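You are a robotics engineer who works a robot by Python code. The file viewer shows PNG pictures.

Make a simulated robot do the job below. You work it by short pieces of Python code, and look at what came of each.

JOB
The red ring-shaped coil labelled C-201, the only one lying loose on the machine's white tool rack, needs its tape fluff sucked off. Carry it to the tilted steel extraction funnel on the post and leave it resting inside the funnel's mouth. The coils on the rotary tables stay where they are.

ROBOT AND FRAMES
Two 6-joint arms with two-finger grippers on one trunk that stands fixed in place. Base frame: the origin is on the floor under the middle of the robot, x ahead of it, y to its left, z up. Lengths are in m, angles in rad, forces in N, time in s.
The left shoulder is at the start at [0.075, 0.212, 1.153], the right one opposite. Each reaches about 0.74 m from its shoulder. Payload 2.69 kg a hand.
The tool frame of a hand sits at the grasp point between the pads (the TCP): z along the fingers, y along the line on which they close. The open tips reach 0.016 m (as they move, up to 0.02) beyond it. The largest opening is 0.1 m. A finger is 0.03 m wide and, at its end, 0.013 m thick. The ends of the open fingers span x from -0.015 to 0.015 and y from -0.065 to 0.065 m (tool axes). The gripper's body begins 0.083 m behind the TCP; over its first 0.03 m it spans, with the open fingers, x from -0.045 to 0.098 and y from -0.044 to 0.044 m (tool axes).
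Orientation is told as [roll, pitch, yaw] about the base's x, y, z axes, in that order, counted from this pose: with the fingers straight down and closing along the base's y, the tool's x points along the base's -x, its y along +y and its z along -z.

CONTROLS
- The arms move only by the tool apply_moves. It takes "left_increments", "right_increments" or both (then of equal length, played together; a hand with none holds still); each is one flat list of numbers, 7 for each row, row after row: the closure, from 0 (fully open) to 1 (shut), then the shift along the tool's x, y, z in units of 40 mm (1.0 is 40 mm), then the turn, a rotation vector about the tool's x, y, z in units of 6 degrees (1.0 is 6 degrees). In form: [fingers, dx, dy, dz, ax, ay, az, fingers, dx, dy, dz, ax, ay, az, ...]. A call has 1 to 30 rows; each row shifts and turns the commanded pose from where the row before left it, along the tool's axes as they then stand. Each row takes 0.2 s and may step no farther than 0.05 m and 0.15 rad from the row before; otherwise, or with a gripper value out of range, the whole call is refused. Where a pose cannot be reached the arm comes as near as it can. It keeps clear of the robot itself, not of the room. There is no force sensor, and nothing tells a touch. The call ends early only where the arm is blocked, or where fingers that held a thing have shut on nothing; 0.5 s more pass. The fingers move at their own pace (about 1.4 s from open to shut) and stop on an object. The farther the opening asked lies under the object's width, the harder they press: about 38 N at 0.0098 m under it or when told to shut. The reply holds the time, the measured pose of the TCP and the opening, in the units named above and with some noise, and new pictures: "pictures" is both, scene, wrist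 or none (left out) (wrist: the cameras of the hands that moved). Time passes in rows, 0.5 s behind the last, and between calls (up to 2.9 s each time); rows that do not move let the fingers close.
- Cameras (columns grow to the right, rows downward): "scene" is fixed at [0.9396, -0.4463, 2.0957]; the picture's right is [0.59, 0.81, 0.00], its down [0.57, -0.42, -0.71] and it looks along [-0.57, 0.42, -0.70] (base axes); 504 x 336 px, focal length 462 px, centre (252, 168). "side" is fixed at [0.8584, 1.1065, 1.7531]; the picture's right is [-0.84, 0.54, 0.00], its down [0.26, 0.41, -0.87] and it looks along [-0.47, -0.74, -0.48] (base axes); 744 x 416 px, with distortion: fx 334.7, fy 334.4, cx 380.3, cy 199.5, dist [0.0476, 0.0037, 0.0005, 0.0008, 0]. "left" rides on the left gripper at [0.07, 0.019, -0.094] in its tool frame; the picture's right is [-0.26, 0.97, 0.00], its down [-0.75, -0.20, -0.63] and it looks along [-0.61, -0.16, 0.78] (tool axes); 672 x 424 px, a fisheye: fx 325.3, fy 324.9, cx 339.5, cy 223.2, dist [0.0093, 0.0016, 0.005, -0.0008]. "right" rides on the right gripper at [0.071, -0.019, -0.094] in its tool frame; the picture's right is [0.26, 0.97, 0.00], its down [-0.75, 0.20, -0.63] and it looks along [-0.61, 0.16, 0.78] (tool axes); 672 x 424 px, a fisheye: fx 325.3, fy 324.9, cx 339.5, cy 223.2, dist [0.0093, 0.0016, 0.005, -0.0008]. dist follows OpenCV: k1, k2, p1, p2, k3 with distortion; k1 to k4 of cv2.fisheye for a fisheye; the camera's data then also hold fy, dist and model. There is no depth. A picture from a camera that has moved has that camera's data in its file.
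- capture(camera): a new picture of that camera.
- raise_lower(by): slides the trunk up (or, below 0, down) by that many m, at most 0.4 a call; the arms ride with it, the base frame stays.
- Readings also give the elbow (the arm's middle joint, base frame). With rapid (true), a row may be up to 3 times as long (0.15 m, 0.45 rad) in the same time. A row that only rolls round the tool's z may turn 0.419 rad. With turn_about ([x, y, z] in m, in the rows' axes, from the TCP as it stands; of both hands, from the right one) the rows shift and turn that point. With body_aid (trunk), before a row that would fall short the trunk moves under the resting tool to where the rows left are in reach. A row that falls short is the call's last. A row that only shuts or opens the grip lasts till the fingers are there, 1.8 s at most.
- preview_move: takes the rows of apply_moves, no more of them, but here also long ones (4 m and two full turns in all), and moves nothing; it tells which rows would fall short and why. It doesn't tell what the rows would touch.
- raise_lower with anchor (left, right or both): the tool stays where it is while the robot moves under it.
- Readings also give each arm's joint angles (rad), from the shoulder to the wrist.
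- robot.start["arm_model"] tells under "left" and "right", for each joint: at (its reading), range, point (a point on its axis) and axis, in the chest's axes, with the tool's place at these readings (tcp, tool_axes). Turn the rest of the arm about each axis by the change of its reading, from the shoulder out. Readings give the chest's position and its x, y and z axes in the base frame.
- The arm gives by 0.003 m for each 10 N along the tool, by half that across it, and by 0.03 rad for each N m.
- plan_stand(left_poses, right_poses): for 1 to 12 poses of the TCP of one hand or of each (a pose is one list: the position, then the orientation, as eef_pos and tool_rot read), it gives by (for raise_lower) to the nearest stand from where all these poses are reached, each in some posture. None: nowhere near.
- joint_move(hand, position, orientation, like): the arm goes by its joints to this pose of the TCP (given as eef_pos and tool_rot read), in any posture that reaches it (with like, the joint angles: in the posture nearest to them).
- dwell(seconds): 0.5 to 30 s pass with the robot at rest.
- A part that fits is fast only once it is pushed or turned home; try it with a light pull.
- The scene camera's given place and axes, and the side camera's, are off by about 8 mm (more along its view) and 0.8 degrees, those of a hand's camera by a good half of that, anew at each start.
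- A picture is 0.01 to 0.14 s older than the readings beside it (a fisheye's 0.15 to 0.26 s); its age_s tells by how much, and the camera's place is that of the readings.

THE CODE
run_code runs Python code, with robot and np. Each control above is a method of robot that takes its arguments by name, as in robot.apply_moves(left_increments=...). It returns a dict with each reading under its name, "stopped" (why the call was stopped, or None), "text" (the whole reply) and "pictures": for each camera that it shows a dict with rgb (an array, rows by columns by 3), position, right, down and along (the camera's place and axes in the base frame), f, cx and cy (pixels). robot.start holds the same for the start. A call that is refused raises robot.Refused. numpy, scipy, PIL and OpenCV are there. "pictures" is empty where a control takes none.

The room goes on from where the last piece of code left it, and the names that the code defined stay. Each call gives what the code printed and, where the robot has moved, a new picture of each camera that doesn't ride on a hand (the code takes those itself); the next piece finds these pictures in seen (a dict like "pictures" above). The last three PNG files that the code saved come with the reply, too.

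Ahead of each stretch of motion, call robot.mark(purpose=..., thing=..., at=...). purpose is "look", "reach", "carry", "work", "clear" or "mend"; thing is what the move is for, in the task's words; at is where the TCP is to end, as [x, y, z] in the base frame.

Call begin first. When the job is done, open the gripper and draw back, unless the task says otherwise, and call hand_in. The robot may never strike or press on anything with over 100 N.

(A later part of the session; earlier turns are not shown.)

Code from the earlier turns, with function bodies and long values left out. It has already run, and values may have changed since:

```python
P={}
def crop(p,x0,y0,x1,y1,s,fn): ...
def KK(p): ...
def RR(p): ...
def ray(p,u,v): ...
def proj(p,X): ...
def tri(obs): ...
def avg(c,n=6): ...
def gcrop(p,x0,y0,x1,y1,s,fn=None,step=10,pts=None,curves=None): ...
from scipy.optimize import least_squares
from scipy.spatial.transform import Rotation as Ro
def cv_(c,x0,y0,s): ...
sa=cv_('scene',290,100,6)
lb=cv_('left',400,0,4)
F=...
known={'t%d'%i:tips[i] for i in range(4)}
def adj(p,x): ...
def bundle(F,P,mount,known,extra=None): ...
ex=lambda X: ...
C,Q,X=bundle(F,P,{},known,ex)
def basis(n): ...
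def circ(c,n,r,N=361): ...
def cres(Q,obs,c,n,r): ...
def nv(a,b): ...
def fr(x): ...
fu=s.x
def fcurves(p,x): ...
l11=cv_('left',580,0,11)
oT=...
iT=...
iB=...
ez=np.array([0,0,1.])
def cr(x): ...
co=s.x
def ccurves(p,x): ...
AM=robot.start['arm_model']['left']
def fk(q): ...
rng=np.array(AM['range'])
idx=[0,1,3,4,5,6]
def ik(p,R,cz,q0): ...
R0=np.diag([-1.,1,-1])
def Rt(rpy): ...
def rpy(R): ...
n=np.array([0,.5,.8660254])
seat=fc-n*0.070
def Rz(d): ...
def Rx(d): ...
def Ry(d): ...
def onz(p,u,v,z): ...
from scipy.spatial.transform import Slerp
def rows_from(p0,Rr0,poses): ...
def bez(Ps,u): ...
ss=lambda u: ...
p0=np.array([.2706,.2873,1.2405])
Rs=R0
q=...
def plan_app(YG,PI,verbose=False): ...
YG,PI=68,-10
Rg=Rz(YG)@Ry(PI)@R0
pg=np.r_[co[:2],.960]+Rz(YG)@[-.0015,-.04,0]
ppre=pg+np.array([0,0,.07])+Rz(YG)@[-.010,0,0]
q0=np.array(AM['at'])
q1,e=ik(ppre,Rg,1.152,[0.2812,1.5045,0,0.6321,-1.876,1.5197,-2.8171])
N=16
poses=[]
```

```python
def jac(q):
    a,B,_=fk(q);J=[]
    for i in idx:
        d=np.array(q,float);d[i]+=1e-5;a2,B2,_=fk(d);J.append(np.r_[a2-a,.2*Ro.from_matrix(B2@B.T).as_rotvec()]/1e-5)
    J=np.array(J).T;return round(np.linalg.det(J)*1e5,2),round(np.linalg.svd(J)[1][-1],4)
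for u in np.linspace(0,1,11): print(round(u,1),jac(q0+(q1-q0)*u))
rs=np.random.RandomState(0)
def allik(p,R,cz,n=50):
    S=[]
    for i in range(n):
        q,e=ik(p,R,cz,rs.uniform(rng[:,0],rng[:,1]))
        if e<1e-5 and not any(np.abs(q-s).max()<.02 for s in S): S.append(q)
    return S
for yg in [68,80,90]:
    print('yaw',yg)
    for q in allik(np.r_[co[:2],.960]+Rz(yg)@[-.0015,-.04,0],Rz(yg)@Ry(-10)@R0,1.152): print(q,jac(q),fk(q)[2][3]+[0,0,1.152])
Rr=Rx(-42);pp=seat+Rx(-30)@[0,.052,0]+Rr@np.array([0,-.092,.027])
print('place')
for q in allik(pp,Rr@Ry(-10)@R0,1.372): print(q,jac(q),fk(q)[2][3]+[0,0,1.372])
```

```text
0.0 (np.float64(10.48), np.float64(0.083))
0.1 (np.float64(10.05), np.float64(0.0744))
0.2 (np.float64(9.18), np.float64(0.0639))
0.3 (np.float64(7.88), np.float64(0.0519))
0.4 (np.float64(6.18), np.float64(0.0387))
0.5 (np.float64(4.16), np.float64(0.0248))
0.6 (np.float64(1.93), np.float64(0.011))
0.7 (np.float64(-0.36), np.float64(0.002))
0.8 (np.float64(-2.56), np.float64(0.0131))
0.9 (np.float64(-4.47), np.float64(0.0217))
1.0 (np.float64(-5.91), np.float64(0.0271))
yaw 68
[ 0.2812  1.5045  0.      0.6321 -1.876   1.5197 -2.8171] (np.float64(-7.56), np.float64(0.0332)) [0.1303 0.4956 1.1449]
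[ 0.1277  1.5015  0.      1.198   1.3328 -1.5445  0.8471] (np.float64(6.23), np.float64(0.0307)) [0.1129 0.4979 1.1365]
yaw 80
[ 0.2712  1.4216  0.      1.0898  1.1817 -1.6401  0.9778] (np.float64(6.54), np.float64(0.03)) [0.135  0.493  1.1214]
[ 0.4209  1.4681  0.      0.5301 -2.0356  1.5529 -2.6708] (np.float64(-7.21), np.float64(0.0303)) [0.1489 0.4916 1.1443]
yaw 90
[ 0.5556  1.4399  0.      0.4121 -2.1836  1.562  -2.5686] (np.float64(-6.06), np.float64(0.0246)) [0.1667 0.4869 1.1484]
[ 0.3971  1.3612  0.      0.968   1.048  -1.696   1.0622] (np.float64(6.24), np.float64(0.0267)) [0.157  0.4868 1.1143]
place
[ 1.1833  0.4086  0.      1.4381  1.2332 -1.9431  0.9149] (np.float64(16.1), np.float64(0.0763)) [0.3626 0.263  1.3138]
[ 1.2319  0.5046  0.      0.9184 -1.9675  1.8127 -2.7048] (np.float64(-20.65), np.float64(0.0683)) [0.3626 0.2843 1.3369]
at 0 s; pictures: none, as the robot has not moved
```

```python
qg=np.array([0.2812,1.5045,0,0.6321,-1.876,1.5197,-2.8171]);qp=np.array([1.2319,0.5046,0,0.9184,-1.9675,1.8127,-2.7048])
ppre=pg+np.array([0,0,.085])+Rz(YG)@[-.010,0,0]
q1,e=ik(ppre,Rg,1.152,qg);print(ppre,q1,e,jac(q1))
for u in np.linspace(0,1,9): print(fk(q0+(q1-q0)*u)[0]+[0,0,1.152])
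qq,e=ik(pp+n*.11,Rr@Ry(-10)@R0,1.372,qp);print(qq,e,jac(qq))
cin=Rg.T@(np.r_[co[:2],.947]-pg)
for u in np.linspace(0,1,11):
    q=qg+(qq-qg)*u;a,B,_=fk(q);a=a+[0,0,1.372];print(a,np.degrees(rpy(B)).round(1),jac(q),'coil',a+B@cin)
```

```text
[0.3159 0.6778 1.045 ] [ 0.4012  1.6364  0.      0.6565 -1.8885  1.7038 -2.8135] 7.713514543398207e-10 (np.float64(-5.69), np.float64(0.0261))
[0.2706 0.2873 1.2406]
[0.3008 0.3371 1.2492]
[0.3257 0.3916 1.2525]
[0.3436 0.4494 1.2473]
[0.3539 0.5081 1.231 ]
[0.3561 0.5642 1.2021]
[0.3503 0.6136 1.1602]
[0.3367 0.6526 1.1069]
[0.3159 0.6778 1.045 ]
[ 1.5129  0.6535  0.      0.5791 -1.9627  1.935  -2.8352] 1.3235308847136455e-13 (np.float64(-14.86), np.float64(0.0443))
[0.3196 0.6871 1.18  ] [  0. -10.  68.] (np.float64(-7.56), np.float64(0.0332)) coil [0.2831 0.7035 1.167 ]
[0.3647 0.6497 1.171 ] [-6.4 -6.1 65.5] (np.float64(-8.79), np.float64(0.0364)) coil [0.3303 0.6666 1.1535]
[0.4109 0.6072 1.1708] [-12.5  -2.7  61.7] (np.float64(-9.94), np.float64(0.0388)) coil [0.3791 0.6246 1.1494]
[0.456  0.5602 1.1798] [-18.5  -0.   56.8] (np.float64(-10.99), np.float64(0.0406)) coil [0.4273 0.578  1.1548]
[0.4976 0.509  1.1977] [-24.1   1.7  50.9] (np.float64(-11.94), np.float64(0.0419)) coil [0.4724 0.5274 1.1695]
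[0.5338 0.4545 1.2237] [-29.3   2.4  44.4] (np.float64(-12.76), np.float64(0.0428)) coil [0.5124 0.4734 1.1928]
[0.5628 0.3975 1.2567] [-33.9   2.   37.3] (np.float64(-13.46), np.float64(0.0434)) coil [0.5455 0.4169 1.2236]
[0.583  0.339  1.2952] [-37.7   0.7  29.9] (np.float64(-14.02), np.float64(0.0438)) coil [0.5701 0.3588 1.2604]
[0.5934 0.2798 1.3375] [-40.5  -1.4  22.3] (np.float64(-14.44), np.float64(0.0441)) coil [0.5852 0.3001 1.3016]
[0.5935 0.221  1.3816] [-42.1  -4.2  14.6] (np.float64(-14.72), np.float64(0.0443)) coil [0.5901 0.2417 1.3451]
[0.5832 0.1635 1.4257] [-42.4  -7.4   6.7] (np.float64(-14.86), np.float64(0.0443)) coil [0.5847 0.1846 1.3892]
at 0 s; pictures: none, as the robot has not moved
```

```python
TH='red ring-shaped coil C-201'
robot.mark(purpose='reach',thing=TH,at=[float(v) for v in pg])
r=robot.joint_move(hand='left',position=[float(v) for v in ppre],orientation=[float(v) for v in rpy(Rg)],like=[float(v) for v in q1])
print(r['text'])
P['l2']=avg('left');Q['l2']=adj(P['l2'],C['left'])
gcrop(P['l2'],0,0,672,424,2,'a.png',step=50,curves=ccurves(Q['l2'],co),pts=proj(Q['l2'],[X[k] for k in ['h1','h2','h3','h4','h5','lamp','or','wb','dot']]))
```

```text
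time_s: 2.2
left_eef_pos: [0.3158, 0.6778, 1.0446]
left_tool_rot: [-0.006, -0.168, 1.189]
left_grip_width: 0.1
left_joint angles: [0.412, 1.632, 0.0, 0.642, -1.895, 1.707, -2.826]
left_elbow: [0.1326, 0.4942, 1.1877]
right_eef_pos: [0.2784, -0.4321, 1.2401]
right_tool_rot: [-0.003, 0.0, 0.002]
right_grip_width: 0.0998
right_joint angles: [0.41, 2.379, 0.0, 1.723, 2.438, -1.847, 0.232]
right_elbow: [0.0485, -0.4109, 1.3592]
trunk travel left (down, up): [-0.71, 0.23]
chest position: [-0.0001, 0.0005, 1.1522]
chest axes: [[1.0, 0.0, 0.0], [0.0, 1.0, 0.0], [0.0, 0.0, 1.0]]
at 2 s; pictures: scene, side, a.png
```

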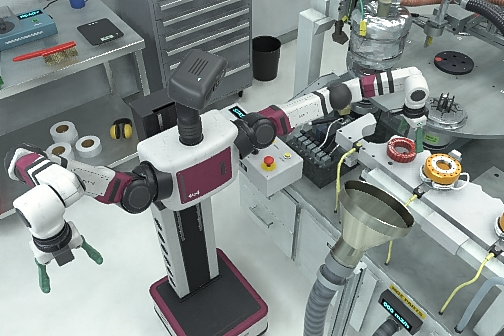

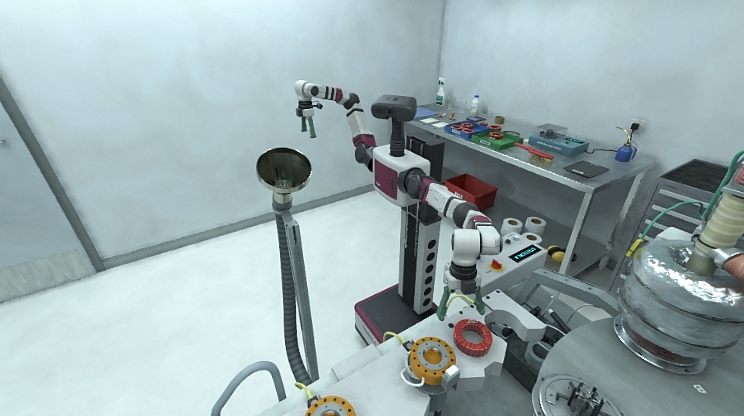

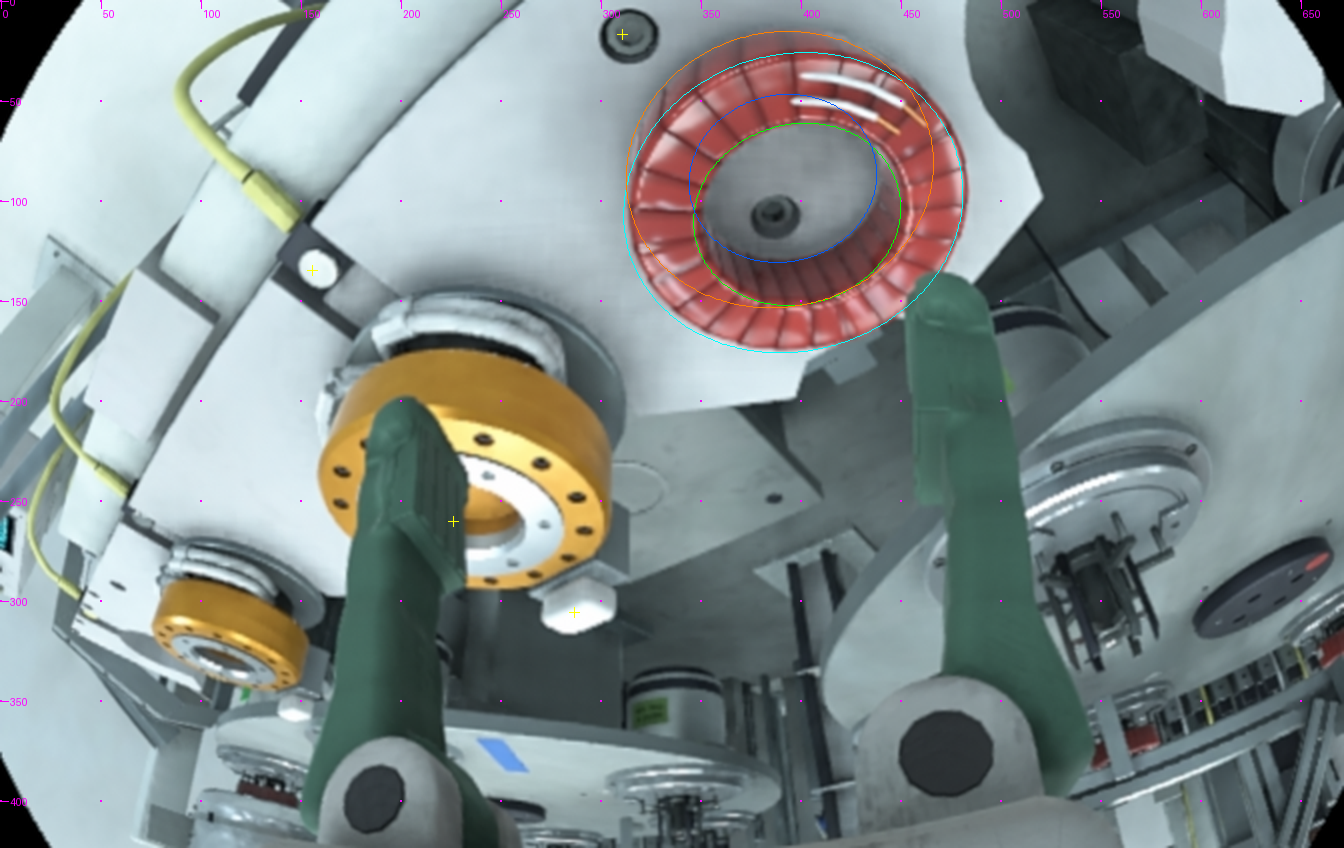

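```python
m2=cv_('l2',0,0,2)
F['h1'].append(m2(629,35));F['dot'].append(m2(318,268));F['wb'].append(m2(579,609))
F['hin']=[m2(775,217),l11(444,487)]
ex2=lambda X:ex(X)+[(X['hin'][2]-X['h1'][2])/.001]
C,Q,X=bundle(F,P,{'l2':'left'},known,ex2)
oT+=[m2(*p) for p in [(968,190),(945,110),(870,65),(629,220),(650,283),(700,330),(780,350),(860,337)]]
iT+=[m2(*p) for p in [(805,124),(750,137),(712,173),(860,135)]]
iB+=[m2(*p) for p in [(780,261),(730,247),(840,243),(873,200)]]
s=least_squares(cr,co,diff_step=1e-3);co=s.x;print(co,np.std(s.fun))
s=least_squares(fr,fu,diff_step=1e-3);fu=s.x;print(fu,nv(*fu[3:5]),np.std(s.fun))
pg=np.r_[co[:2],X['hin'][2]+.028]+Rz(YG)@[-.0015,-.04,0]
N=7;poses=[(min(.54,.2*i),ppre+(pg-ppre)*ss(i/N),Rg) for i in range(1,N+1)]
print(pg,[p[1][2] for p in poses])
rows=rows_from(ppre,Rg,poses)
print(robot.preview_move(left_increments=rows)['text'])
```

```text
h1 [0.2937 0.6331 0.9306] [[0.1, -0.0], [0.1, 0.1], [-0.1, 0.1], [0.0, -0.0]]
h2 [0.2327 0.6133 0.9305] [[-0.1, -0.1], [0.0, -0.0], [0.0, 0.0]]
h3 [0.1847 0.6146 0.9302] [[0.0, 0.0], [0.0, -0.0]]
h4 [0.1136 0.6151 0.931 ] [[-0.0, -0.1], [-0.1, 0.1]]
h5 [0.0647 0.6155 0.9314] [[-0.0, -0.1], [-0.1, 0.1]]
lamp [0.1556 0.6192 0.9266] [[0.1, 0.2], [0.2, -0.2]]
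or [0.4399 0.7114 0.9931] [[0.4, 0.0], [-0.1, -0.2], [-0.0, -0.2]]
wb [0.4357 0.7743 1.0066] [[-0.3, -0.2], [-0.0, 0.2], [-0.1, 0.0], [-0.0, 0.1]]
dot [0.4404 0.6189 0.9274] [[-0.1, 0.4], [-0.1, -0.1], [0.3, -0.1], [-0.0, -0.0]]
c1 [0.4622 0.5197 0.6034] [[-0.3, -0.1], [0.2, 0.2], [-0.1, -0.2]]
c2 [0.7073 0.5207 0.6035] [[0.1, -0.2], [-0.3, -0.2]]
c0 [0.168  0.5427 0.6034] [[-0.1, 0.2], [0.3, 0.1]]
c0b [0.2219 0.5154 0.6081] [[0.0, 0.1], [0.1, -0.0]]
es [-0.0454  0.3589  0.8448] [[0.0, 0.1], [0.1, -0.1]]
yb [-0.0401  0.4481  0.8237] [[0.0, 0.1], [0.0, -0.0]]
f1 [0.5038 0.0455 0.002 ] [[-0.4, 0.0], [0.4, 0.3]]
f2 [0.5005 0.2023 0.0108] [[0.2, -0.1], [-0.2, -0.1]]
t0 [0.2705 0.2295 1.224 ] [[0.5, -0.0], [0.4, 0.1]]
t1 [0.2711 0.3443 1.2242] [[-0.4, -0.3], [0.0, 0.4]]
t2 [ 0.2789 -0.4911  1.2242] [[0.7, -0.3], [-0.1, 0.2]]
t3 [ 0.2794 -0.3752  1.2239] [[-0.3, -0.2], [0.0, 0.3]]
hin [0.2936 0.7135 0.9306] [[-0.0, 0.0], [-0.0, -0.1]]
{'scene': array([ 0.0022, -0.0004,  0.0184,  0.0145,  0.0006, -0.01  ]), 'side': array([ 0.0007,  0.0006,  0.0043,  0.0029, -0.0089,  0.0009]), 'left': array([ 0.0015,  0.0007, -0.0075,  0.0022, -0.0012,  0.0026]), 'right': array([ 0.0007, -0.001 ,  0.0002, -0.0038, -0.0021,  0.0001])}
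[0.2822 0.7039 0.959  0.9324 0.0525 0.0317] 0.5456444865187036
[0.5834 0.1486 1.3352 0.0123 0.562  0.0809 0.0242 0.1071 0.0315] [0.0107 0.4899 0.8717] 0.26418296161203736
[0.3187 0.6875 0.9586] [np.float64(1.0402163494787402), np.float64(1.0278795665554912), np.float64(1.0110109041910487), np.float64(0.9926316153462083), np.float64(0.9757629529817657), np.float64(0.9634261700585168), np.float64(0.958642519537257)]
every row is in reach
at 2 s; pictures: scene, side
```

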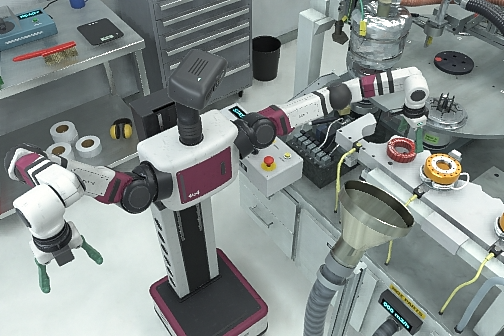

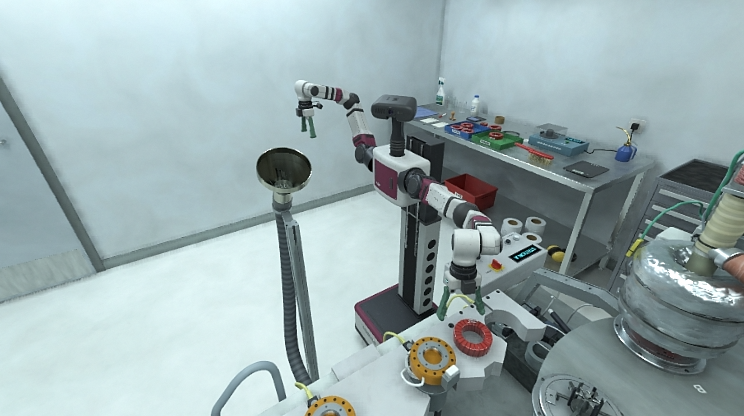

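```python
N=9;poses=[(.54,ppre+(pg-ppre)*ss(i/N),Rg) for i in range(1,N+1)]
robot.mark(purpose='reach',thing=TH,at=[float(v) for v in pg])
r=robot.apply_moves(left_increments=rows_from(ppre,Rg,poses));print(r['text'])
P['l3']=avg('left',3);Q['l3']=adj(P['l3'],C['left'])
gcrop(P['l3'],0,0,672,424,2,'a.png',step=50,curves=ccurves(Q['l3'],co))
sd=avg('side',3);gcrop(sd,400,260,530,390,7,'b.png')
```

```text
time_s: 4.3
left_eef_pos: [0.3184, 0.6875, 0.9584]
left_tool_rot: [0.003, -0.171, 1.185]
left_grip_width: 0.0458
left_joint angles: [0.276, 1.503, 0.0, 0.632, -1.874, 1.517, -2.819]
left_elbow: [0.1296, 0.4976, 1.1442]
right_eef_pos: [0.2785, -0.4319, 1.2401]
right_tool_rot: [-0.003, 0.0, 0.002]
right_grip_width: 0.0998
right_joint angles: [0.408, 2.381, 0.0, 1.723, 2.438, -1.847, 0.23]
right_elbow: [0.0497, -0.4124, 1.3606]
left joints allow a turn about the tool's z of: [0.175, -5.76]
trunk travel left (down, up): [-0.71, 0.23]
chest position: [0.0, 0.0007, 1.1522]
chest axes: [[1.0, 0.0, -0.0001], [0.0, 1.0, -0.0001], [0.0001, 0.0001, 1.0]]
at 4 s; pictures: scene, side, a.png, b.png
```

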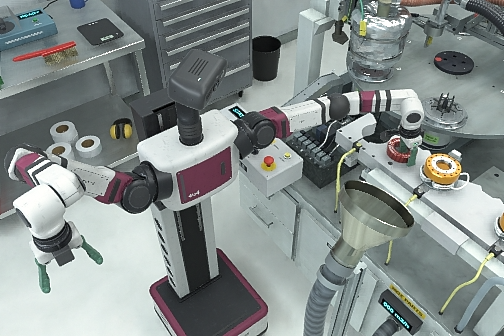

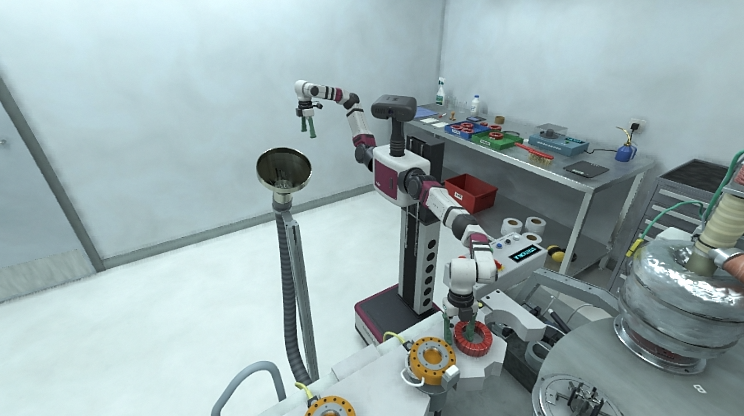

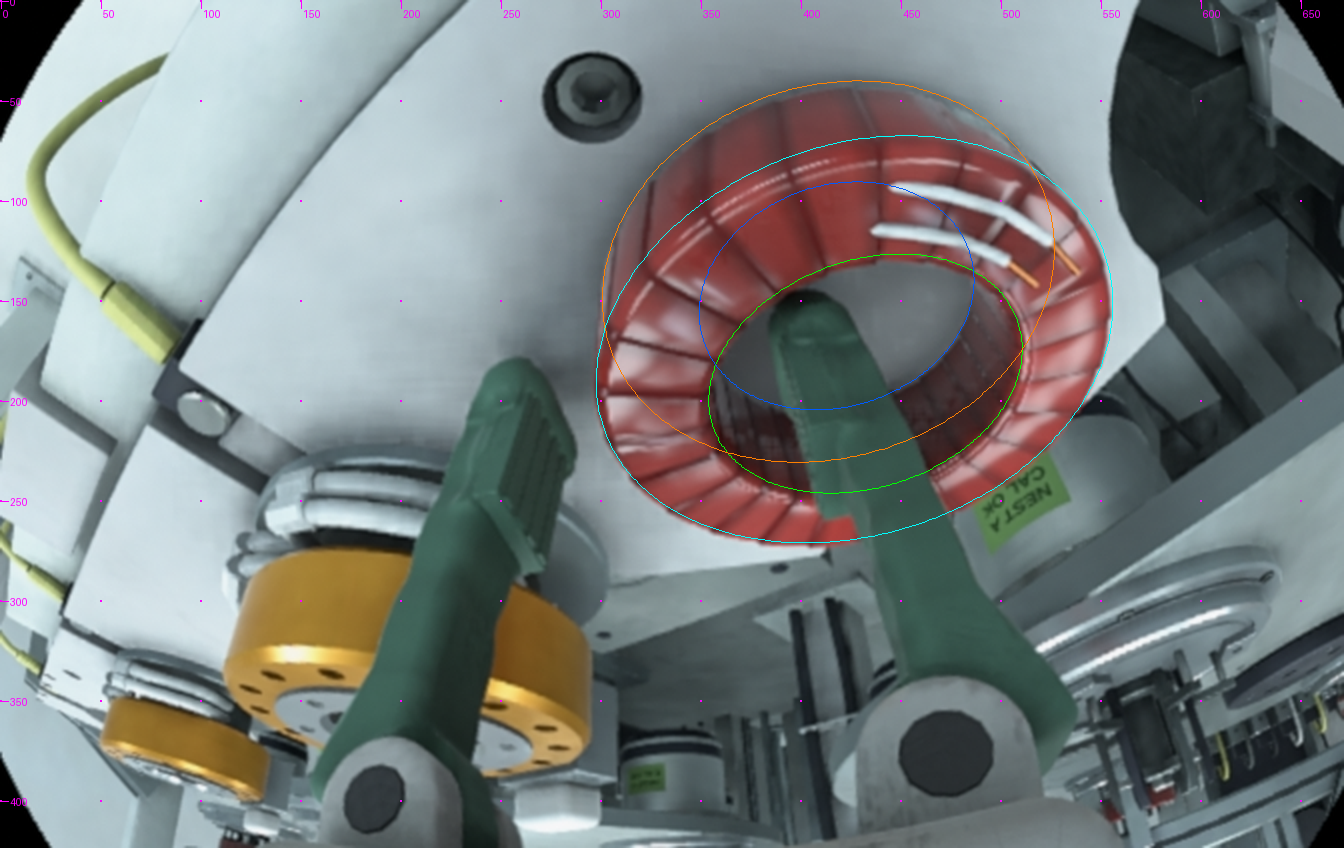

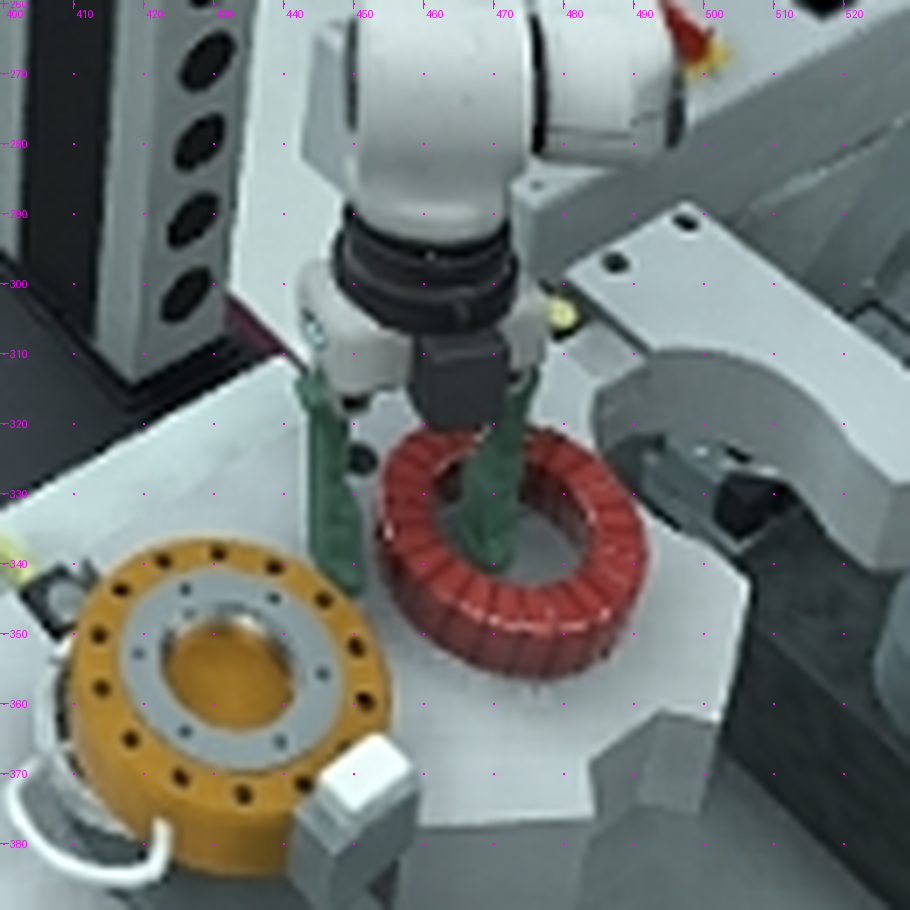

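```python
r=robot.apply_moves(left_increments=[1,0,0,0,0,0,0]);print(r['text'])
P['l4']=avg('left',3);Q['l4']=adj(P['l4'],C['left'])
gcrop(P['l4'],0,0,672,424,2,'a.png',step=50,curves=ccurves(Q['l4'],co))
sd=avg('side',3);gcrop(sd,400,260,530,390,7,'b.png')
```

```text
time_s: 5.7
left_eef_pos: [0.3189, 0.6879, 0.9584]
left_tool_rot: [0.003, -0.174, 1.182]
left_grip_width: 0.0232
left_joint angles: [0.281, 1.501, 0.0, 0.63, -1.88, 1.517, -2.824]
left_elbow: [0.1285, 0.497, 1.1466]
right_eef_pos: [0.2787, -0.4317, 1.2402]
right_tool_rot: [-0.003, 0.0, 0.002]
right_grip_width: 0.0998
right_joint angles: [0.408, 2.381, 0.0, 1.723, 2.438, -1.847, 0.23]
right_elbow: [0.0497, -0.4124, 1.3606]
left joints allow a turn about the tool's z of: [0.175, -5.76]
trunk travel left (down, up): [-0.71, 0.23]
chest position: [0.0002, 0.0008, 1.1522]
chest axes: [[1.0, -0.0001, -0.0003], [0.0001, 1.0, -0.0003], [0.0003, 0.0003, 1.0]]
at 6 s; pictures: scene, side, a.png, b.png
```

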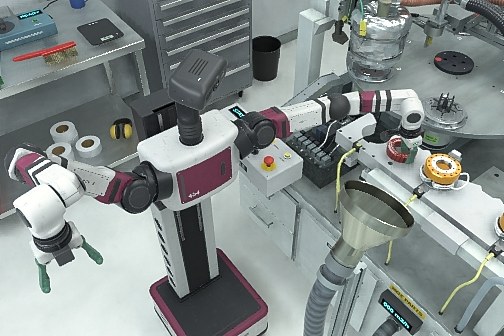

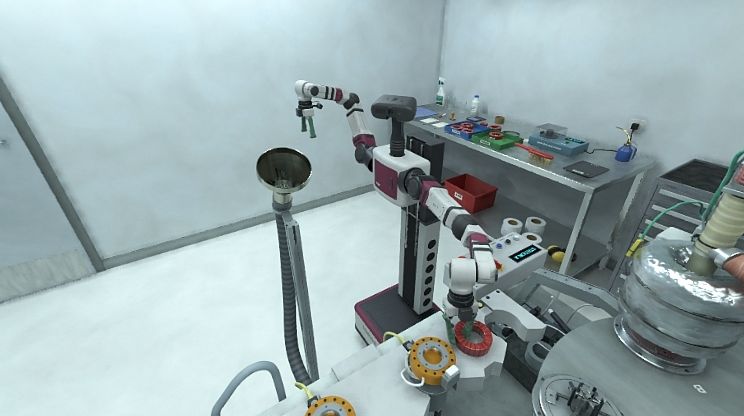

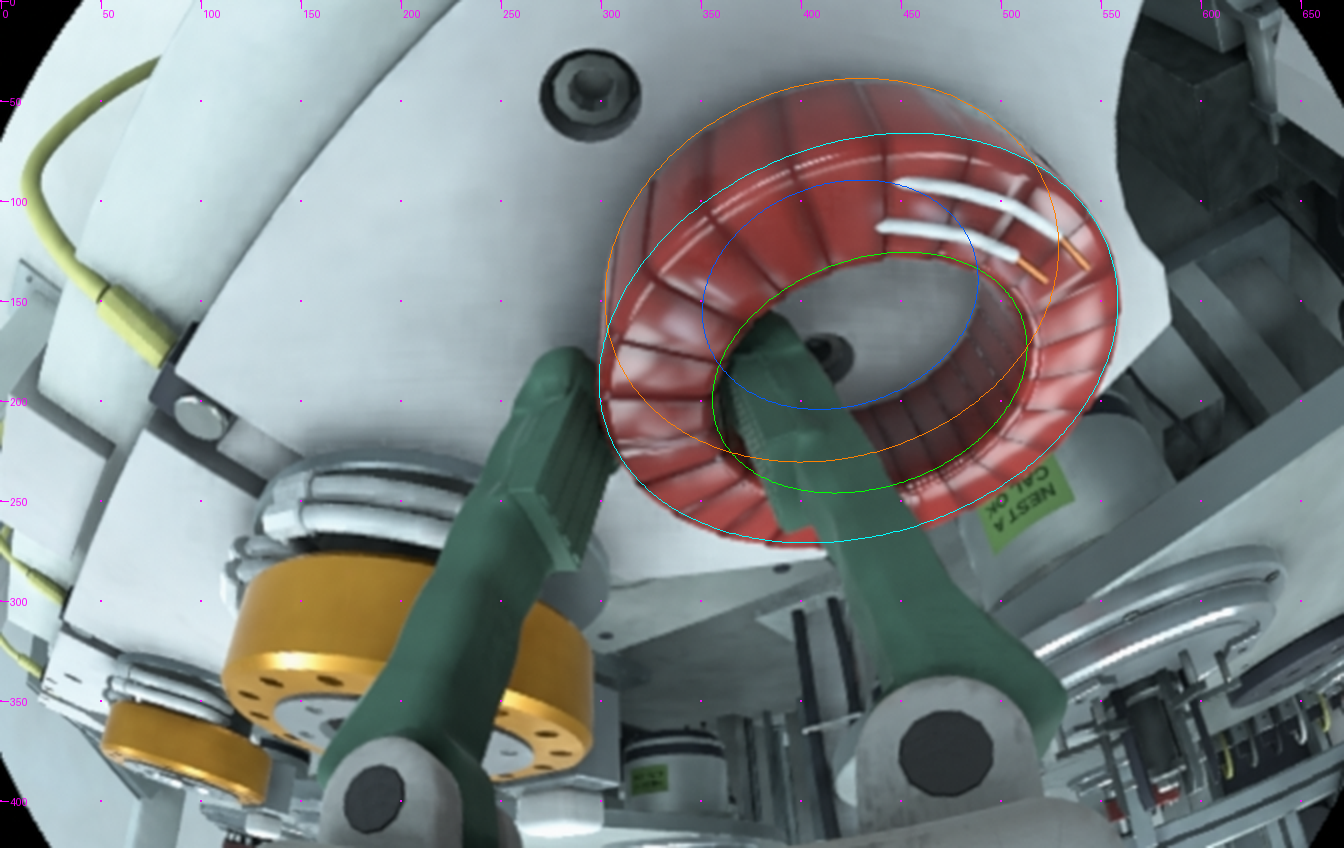

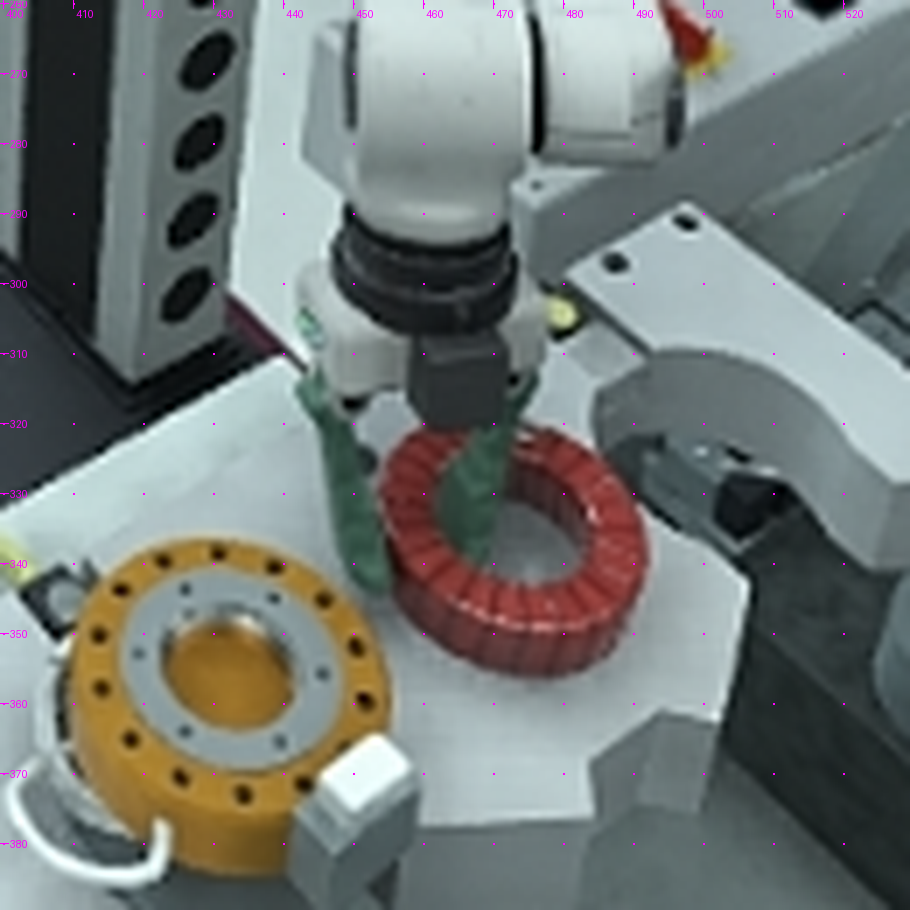

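```python
robot.mark(purpose='carry',thing=TH,at=[float(v) for v in pp])
pl=pg+[0,0,.03]
poses=[(1,pg+(pl-pg)*u,Rg) for u in (.2,.6,1)]
r=robot.apply_moves(left_increments=rows_from(pg,Rg,poses));print(r['text'])
P['l5']=avg('left',3);Q['l5']=adj(P['l5'],C['left'])
gcrop(P['l5'],0,0,672,424,2,'a.png',step=50,curves=ccurves(Q['l4'],co))
sd=avg('side',3);gcrop(sd,400,260,530,390,7,'b.png',curves=ccurves(Q['side'],co+[0,0,.03,.03,0,0]))
```

```text
time_s: 6.9
left_eef_pos: [0.3188, 0.6886, 0.9866]
left_tool_rot: [-0.005, -0.171, 1.187]
left_grip_width: 0.0232
left_joint angles: [0.319, 1.55, 0.0, 0.621, -1.874, 1.576, -2.833]
left_elbow: [0.1299, 0.4952, 1.1605]
right_eef_pos: [0.2784, -0.4312, 1.2418]
right_tool_rot: [-0.005, 0.0, 0.002]
right_grip_width: 0.0998
right_joint angles: [0.41, 2.381, 0.0, 1.721, 2.438, -1.848, 0.23]
right_elbow: [0.0497, -0.4124, 1.3606]
left joints allow a turn about the tool's z of: [0.175, -5.76]
trunk travel left (down, up): [-0.71, 0.23]
chest position: [-0.0002, 0.0022, 1.1542]
chest axes: [[1.0, 0.0001, -0.0006], [-0.0001, 1.0, -0.0017], [0.0006, 0.0017, 1.0]]
at 7 s; pictures: scene, side, a.png, b.png
```

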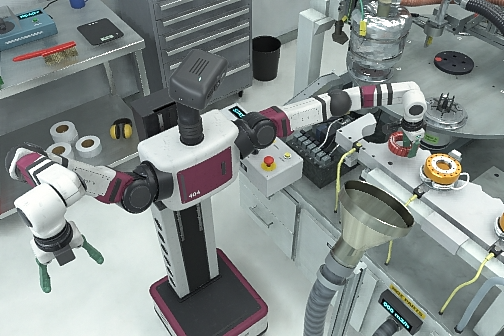

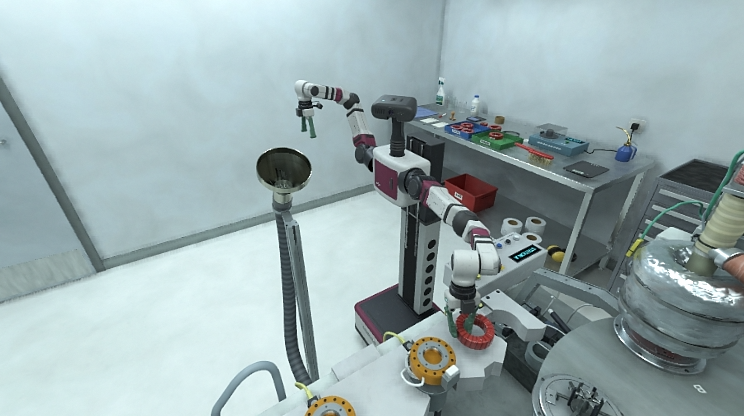

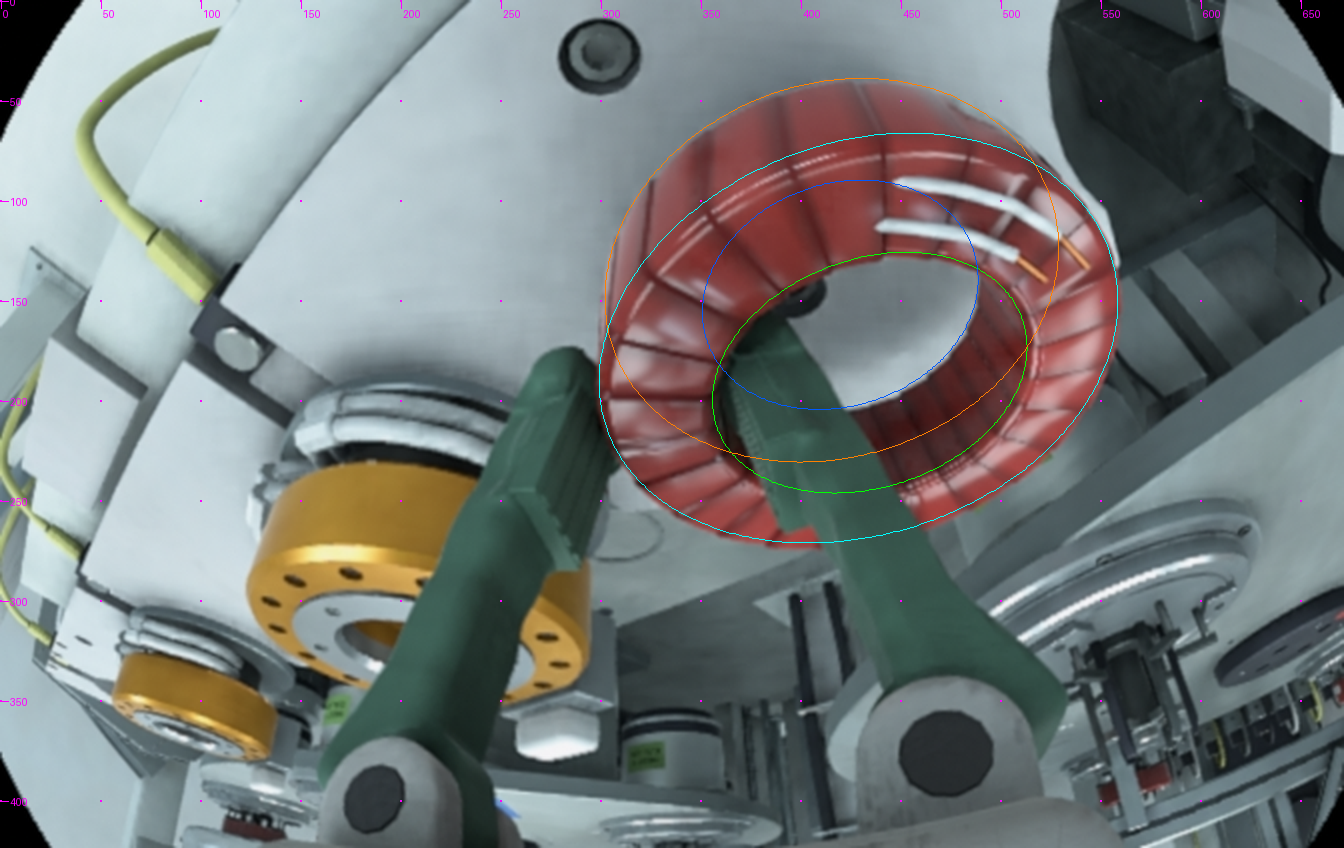

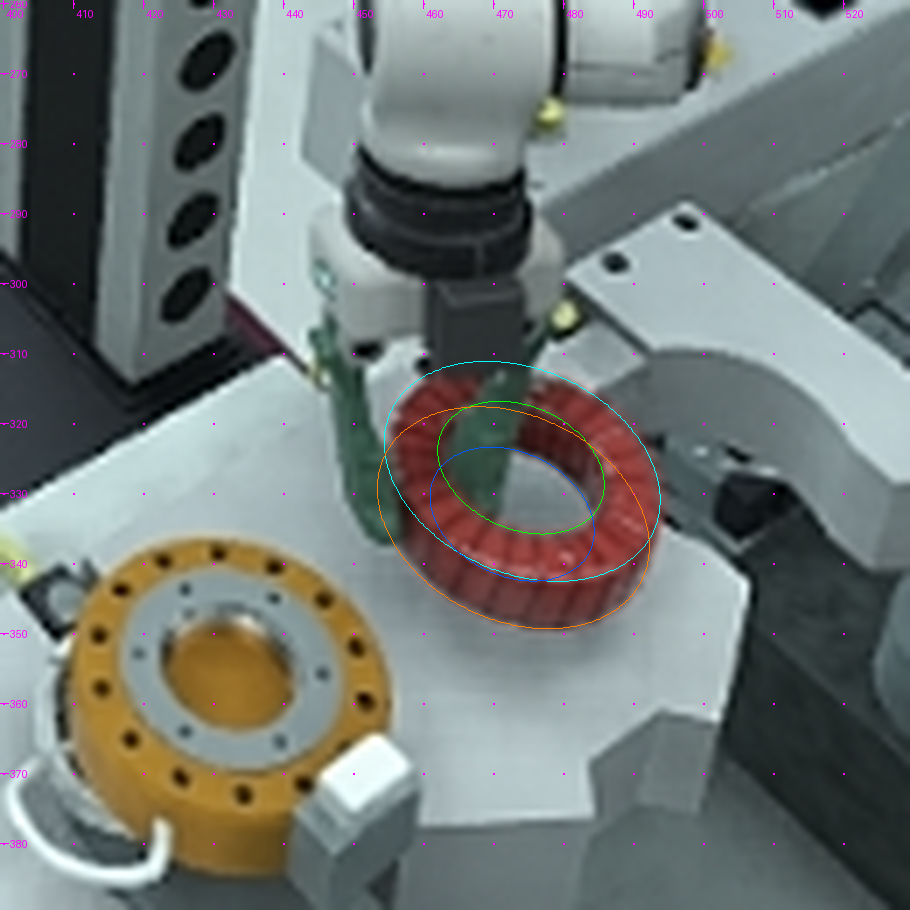

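```python
r=robot.raise_lower(by=.215);print(r['text'])
pc=pl+[0,0,.215];Rc=Rg
org=np.array([co[0]-.0003,co[1]+.0004,.9306]);tin=Rz(-YG)@(np.array([0.3189,0.6879,0.9584])-org);Rin=Ry(-10)@R0
print('tool in ring frame',tin)
t=np.linspace(0,2*np.pi,48,endpoint=False)
ringpts=np.vstack([np.c_[rr*np.cos(t),rr*np.sin(t),0*t+z] for rr,z in[(.05,0),(.0525,.003),(.0525,.015),(.0525,.028),(.04,0),(.032,0)]])
ringT=(ringpts-tin)@Rin
def fingerT(w): return np.array([[x,s*(w/2+th),z] for s in(-1,1) for x in(-.015,0,.015) for th,z in[(.013,.02),(.016,.005),(.02,-.015),(.025,-.04),(.035,-.07)]])
bodyT=np.array([[x,y,z] for x in(-.045,.03,.098) for y in(-.05,0,.05) for z in(-.083,-.11)])
def fdist(Pw,x):
    nn=nv(x[3],x[4]);d=Pw-x[:3];h=d@nn;rr=np.linalg.norm(d-np.outer(h,nn),axis=1);Z=np.c_[rr,h]
    prof=np.array([[x[5]-.001,0],[x[5]-.001,-x[6]],[x[8]-.001,-x[7]],[x[8],-.3]]);best=np.full(len(Z),9.);sg=np.ones(len(Z))
    for a,b in zip(prof,prof[1:]):
        u=np.clip((Z-a)@(b-a)/((b-a)@(b-a)),0,1);best=np.minimum(best,np.linalg.norm(Z-a-np.outer(u,b-a),axis=1))
    out=(h<0)&(rr>np.interp(-h,-prof[:,1],prof[:,0]))&(best<.01)
    return np.where(out,-best,best).min()
def clear(p,R,w=.024): return [round(float(fdist(p+T@R.T,fu)),4) for T in(ringT,fingerT(w),bodyT)]
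def place(al,yp,depth,x):
    nn=nv(x[3],x[4]);ax=np.cross(ez,nn);Rf=Ro.from_rotvec(ax/np.linalg.norm(ax)*np.arccos(nn[2])).as_matrix()@Rz(yp);Rr=Rf@Rx(-al)
    o=x[:3]-nn*depth+Rf@[0,.052,0]+Rr@[0,-.052,0]
    return o+Rr@tin,Rr@Rin
nn=nv(*fu[3:5])
for al in(0,8,10,12,14): a,B=place(al,5,.07,fu);print(al,a,clear(a,B),clear(a,B,.034))
pp,Rp=place(12,5,.07,fu)
pq=pp+nn*.09
q=np.array(r['left_joint angles']);cz=r['chest position'][2];N=24;poses=[];sl=Slerp([0,1],Ro.from_matrix([Rc,Rp]))
for i in range(1,N+1):
    u=.8*ss(i/N)+.2*i/N;p=bez([pc,[.42,.55,1.27],pq+nn*.07+[-.01,.12,0],pq],u);R=sl(u).as_matrix()
    poses.append((1,p,R));q,e=ik(p,R,cz,q);print(p,q,round(e,4),jac(q)[1],clear(p,R))
rows=rows_from(pc,Rc,poses);print(robot.preview_move(left_increments=rows)['text'])
```

```text
time_s: 10.1
left_eef_pos: [0.3194, 0.6887, 1.2016]
left_tool_rot: [-0.005, -0.171, 1.187]
left_grip_width: 0.0232
left_joint angles: [0.323, 1.548, 0.0, 0.62, -1.878, 1.576, -2.833]
left_elbow: [0.1309, 0.496, 1.3748]
right_eef_pos: [0.2801, -0.4307, 1.4572]
right_tool_rot: [-0.005, 0.0, 0.002]
right_grip_width: 0.0998
right_joint angles: [0.41, 2.379, 0.0, 1.724, 2.438, -1.847, 0.232]
right_elbow: [0.048, -0.4119, 1.5762]
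trunk travel left (down, up): [-0.925, 0.015]
chest position: [0.0008, 0.002, 1.3676]
chest axes: [[1.0, 0.0, -0.0008], [0.0, 1.0, -0.0013], [0.0008, 0.0013, 1.0]]
tool in ring frame [-0.0013 -0.0404  0.0278]
0 [0.5853 0.0927 1.3182] [0.0016, -0.0092, 0.0393] [0.0016, -0.0089, 0.0393]
8 [0.585  0.1031 1.3269] [0.0012, 0.0007, 0.0442] [0.0012, -0.0031, 0.0442]
10 [0.5849 0.1058 1.3288] [0.0011, 0.0035, 0.0454] [0.0011, -0.0002, 0.0454]
12 [0.5848 0.1086 1.3306] [0.001, 0.0063, 0.0466] [0.001, 0.0027, 0.0466]
14 [0.5846 0.1115 1.3324] [0.0009, 0.0093, 0.047] [0.0009, 0.0058, 0.047]
[0.3225 0.6823 1.2062] [ 0.3276  1.549   0.      0.6413 -1.8738  1.5882 -2.8235] 0.0 0.0309 [0.5101, 0.4708, 0.4113]
[0.3288 0.6738 1.2105] [ 0.3298  1.5523  0.      0.6712 -1.855   1.6042 -2.8133] 0.0 0.0316 [0.4995, 0.461, 0.4035]
[0.3373 0.6619 1.2168] [ 0.3393  1.5552  0.      0.7092 -1.8345  1.6273 -2.7998] 0.0 0.0325 [0.4847, 0.4474, 0.3929]
[0.3481 0.6467 1.2252] [ 0.3614  1.5554  0.      0.7525 -1.8172  1.6587 -2.7832] 0.0 0.0336 [0.4659, 0.4304, 0.3796]
[0.3611 0.6283 1.2358] [ 0.4015  1.55    0.      0.798  -1.8078  1.6999 -2.764 ] 0.0 0.0351 [0.4432, 0.4101, 0.3623]
[0.3759 0.6067 1.2487] [ 0.4635  1.5355  0.      0.8424 -1.8104  1.7521 -2.7426] 0.0 0.0372 [0.4166, 0.387, 0.3426]
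[0.3924 0.582  1.2635] [ 0.5481  1.5084  0.      0.8825 -1.8267  1.8151 -2.7197] 0.0 0.0399 [0.3856, 0.3618, 0.3216]
[0.4103 0.5547 1.2802] [ 0.6517  1.4672  0.      0.915  -1.855   1.8857 -2.6961] 0.0 0.0433 [0.3515, 0.3352, 0.2999]
[0.4291 0.5249 1.2982] [ 0.7674  1.412   0.      0.9368 -1.8915  1.958  -2.673 ] 0.0 0.0471 [0.3151, 0.3032, 0.2787]
[0.4484 0.4933 1.317 ] [ 0.8669  1.3539  0.      0.9609 -1.9074  2.0071 -2.6413] 0.0025 0.0508 [0.2776, 0.2663, 0.259]
[0.4678 0.4602 1.3358] [ 0.9245  1.3052  0.      1.0058 -1.8748  2.0071 -2.5901] 0.0107 0.0545 [0.2404, 0.2294, 0.2419]
[0.4867 0.4264 1.3541] [ 0.9944  1.2424  0.      1.0268 -1.8621  2.0071 -2.5515] 0.0176 0.058 [0.2047, 0.1947, 0.2281]
[0.5047 0.3924 1.3711] [ 1.0722  1.1685  0.      1.0222 -1.8677  2.0071 -2.5283] 0.0226 0.0608 [0.1719, 0.1639, 0.2176]
[0.5213 0.3589 1.3862] [ 1.1542  1.0878  0.      0.9916 -1.8893  2.0071 -2.5228] 0.0251 0.0623 [0.1435, 0.1392, 0.2099]
[0.5362 0.3264 1.3987] [ 1.2379  1.0054  0.      0.9354 -1.9236  2.0071 -2.5361] 0.0248 0.0619 [0.1216, 0.1223, 0.2039]
[0.5491 0.2956 1.4085] [ 1.3219  0.926   0.      0.8557 -1.967   2.0071 -2.5676] 0.0219 0.0592 [0.1073, 0.1139, 0.1986]
[0.5599 0.2669 1.4153] [ 1.4027  0.8541  0.      0.76   -2.0135  2.0071 -2.6128] 0.0164 0.0546 [0.0967, 0.1034, 0.193]
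[0.5684 0.2408 1.4192] [ 1.4673  0.7942  0.      0.6765 -2.0478  2.0071 -2.6549] 0.0093 0.0498 [0.085, 0.0939, 0.1837]
[0.5749 0.2177 1.4205] [ 1.5016  0.7474  0.      0.6368 -2.057   2.0071 -2.6767] 0.0018 0.0475 [0.0713, 0.0895, 0.1732]
[0.5795 0.1977 1.4196] [ 1.5093  0.7096  0.      0.6236 -2.0434  1.9867 -2.6894] 0.0 0.0469 [0.0567, 0.0882, 0.16]
[0.5826 0.1811 1.4173] [ 1.5063  0.6784  0.      0.6211 -2.0252  1.9631 -2.6997] 0.0 0.047 [0.045, 0.079, 0.1481]
[0.5844 0.168  1.4142] [ 1.4985  0.6536  0.      0.6258 -2.0085  1.9443 -2.7072] 0.0 0.0475 [0.0385, 0.067, 0.1378]
[0.5853 0.1585 1.4112] [ 1.4897  0.6355  0.      0.6332 -1.9951  1.9306 -2.7124] 0.0 0.0482 [0.036, 0.0581, 0.1298]
[0.5857 0.1527 1.4091] [ 1.4829  0.6245  0.      0.6395 -1.9866  1.9221 -2.7153] 0.0 0.0487 [0.0352, 0.0526, 0.1247]
left hand would fall short: row 11, 12, 13, 14, 16 (row 11: joint 5 at its end (1 is at the shoulder); short by 0.044 m and 0.07 rad; another posture of the arm reaches the last pose; with body_aid the robot looks for a place from which the rows are in reach)
at 10 s; pictures: scene, side
```

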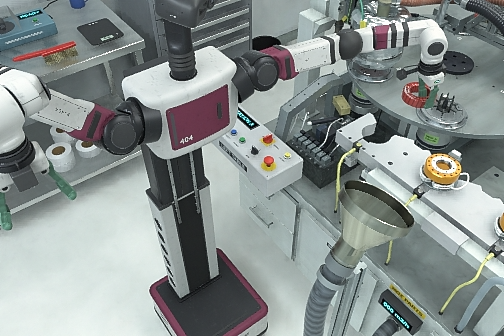

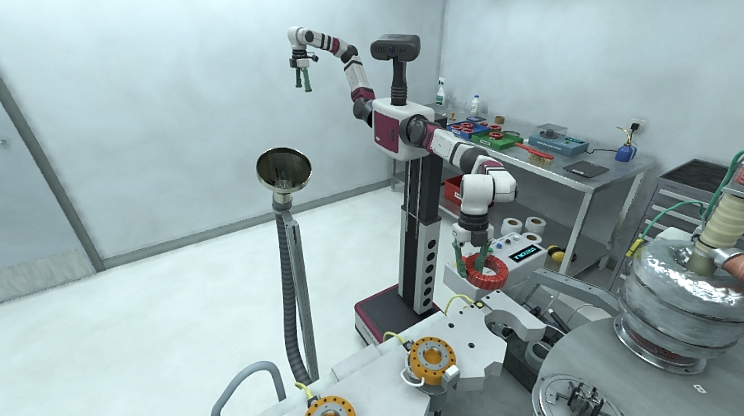

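```python
cz=1.3676
qa,e=ik(pc,Rc,cz,r['left_joint angles']);qb,e=ik(pq,Rp,cz,qp);qv,e=ik(pq+nn*.02+[0,.012,0],Rp,cz,qb);qv=qb+(qv-qb)*3
N=24;poses=[]
for i in range(1,N+1):
    u=.8*ss(i/N)+.2*i/N;q=bez([qa,qa+(qv-qa)*.45+[.12,.05,0,0,0,0,0],qv,qb],u);p,R,_=fk(q);p=p+[0,0,cz]
    poses.append((1,p,R));print(p,np.degrees(rpy(R)).round(),q,jac(q)[1],clear(p,R))
rows=rows_from(pc,Rc,poses);print(robot.preview_move(left_increments=rows_from(pc,Rc,poses+[(1,pq+(pp-pq)*u,Rp) for u in(.33,.66,1)]))['text'])
```

```text
[0.3264 0.6829 1.2041] [ -1. -10.  68.] [ 0.3558  1.5352  0.      0.6158 -1.89    1.5855 -2.832 ] 0.0307 [0.5091, 0.4708, 0.4107]
[0.3389 0.6752 1.2051] [-3. -9. 67.] [ 0.3999  1.5165  0.      0.6056 -1.8948  1.5967 -2.8356] 0.0312 [0.4968, 0.4608, 0.402]
[0.3559 0.664  1.207 ] [-6. -8. 67.] [ 0.4589  1.4907  0.      0.5917 -1.9013  1.6118 -2.8405] 0.0317 [0.4796, 0.4469, 0.3899]
[0.3769 0.6491 1.2103] [-9. -6. 66.] [ 0.5306  1.458   0.      0.5747 -1.9094  1.6306 -2.8465] 0.0321 [0.4576, 0.429, 0.373]
[0.4014 0.6301 1.2156] [-13.  -5.  64.] [ 0.6128  1.4188  0.      0.555  -1.9189  1.6525 -2.8534] 0.0325 [0.4304, 0.4072, 0.3524]
[0.4285 0.6068 1.2235] [-17.  -3.  62.] [ 0.7032  1.3736  0.      0.5333 -1.9294  1.6772 -2.8607] 0.0327 [0.3969, 0.3816, 0.3289]
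[0.4569 0.5791 1.2346] [-21.  -2.  58.] [ 0.7991  1.3228  0.      0.5106 -1.9407  1.704  -2.8682] 0.0326 [0.3591, 0.3515, 0.3032]
[0.4854 0.5471 1.2492] [-25.  -1.  55.] [ 0.8978  1.2675  0.      0.4878 -1.9525  1.7323 -2.8753] 0.0323 [0.3177, 0.3119, 0.2766]
[0.5123 0.5115 1.267 ] [-29.   0.  50.] [ 0.9966  1.2086  0.      0.4661 -1.9643  1.7612 -2.8814] 0.0319 [0.274, 0.2682, 0.2506]
[0.5362 0.473  1.2876] [-33.   1.  46.] [ 1.0927  1.1472  0.      0.4467 -1.9757  1.79   -2.8859] 0.0314 [0.2296, 0.2239, 0.2271]
[0.556  0.433  1.3098] [-36.   1.  41.] [ 1.1834  1.0849  0.      0.431  -1.9863  1.8178 -2.8883] 0.031 [0.1866, 0.1816, 0.2081]
[0.5711 0.3928 1.3323] [-38.   0.  36.] [ 1.2664  1.0228  0.      0.42   -1.9957  1.8438 -2.8881] 0.0308 [0.1472, 0.1443, 0.1949]
[0.5815 0.3536 1.3538] [-40.  -0.  31.] [ 1.3396  0.9624  0.      0.4147 -2.0034  1.8673 -2.8846] 0.0308 [0.1147, 0.1158, 0.1874]
[0.5879 0.3168 1.373 ] [-41.  -1.  26.] [ 1.4014  0.9051  0.      0.4159 -2.0093  1.8876 -2.8778] 0.0312 [0.093, 0.1003, 0.1838]
[0.591  0.2832 1.3891] [-41.  -2.  22.] [ 1.4509  0.8519  0.      0.4238 -2.0131  1.9043 -2.8674] 0.0321 [0.0811, 0.0891, 0.1769]
[0.5919 0.2536 1.4016] [-42.  -3.  19.] [ 1.4876  0.8037  0.      0.4383 -2.0148  1.9172 -2.8537] 0.0334 [0.072, 0.0816, 0.1717]
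[0.5914 0.2281 1.4103] [-42.  -3.  16.] [ 1.5119  0.7613  0.      0.459  -2.0144  1.9262 -2.8369] 0.0351 [0.0626, 0.0825, 0.1636]
[0.5903 0.207  1.4156] [-41.  -4.  14.] [ 1.5247  0.725   0.      0.4848 -2.0122  1.9315 -2.8178] 0.0371 [0.0533, 0.0863, 0.1565]
[0.5891 0.19   1.4178] [-41.  -4.  13.] [ 1.5277  0.6949  0.      0.5142 -2.0085  1.9335 -2.7972] 0.0394 [0.046, 0.0878, 0.1498]
[0.588  0.1767 1.4177] [-41.  -4.  12.] [ 1.5232  0.6708  0.      0.5452 -2.0037  1.933  -2.7762] 0.0417 [0.0418, 0.0768, 0.1432]
[0.5871 0.1669 1.4159] [-41.  -4.  11.] [ 1.5136  0.6523  0.      0.5757 -1.9986  1.9307 -2.7562] 0.044 [0.0394, 0.0678, 0.1371]
[0.5864 0.1599 1.4134] [-41.  -4.  11.] [ 1.5018  0.6388  0.      0.6031 -1.9936  1.9276 -2.7384] 0.0461 [0.0378, 0.0608, 0.1317]
[0.586  0.1553 1.4109] [-41.  -4.  11.] [ 1.4908  0.6297  0.      0.6251 -1.9894  1.9244 -2.7244] 0.0477 [0.0362, 0.0557, 0.1274]
[0.5857 0.1527 1.4091] [-41.  -4.  11.] [ 1.4829  0.6245  0.      0.6395 -1.9866  1.9221 -2.7153] 0.0487 [0.0352, 0.0526, 0.1247]
every row is in reach
at 10 s; pictures: scene, side
```

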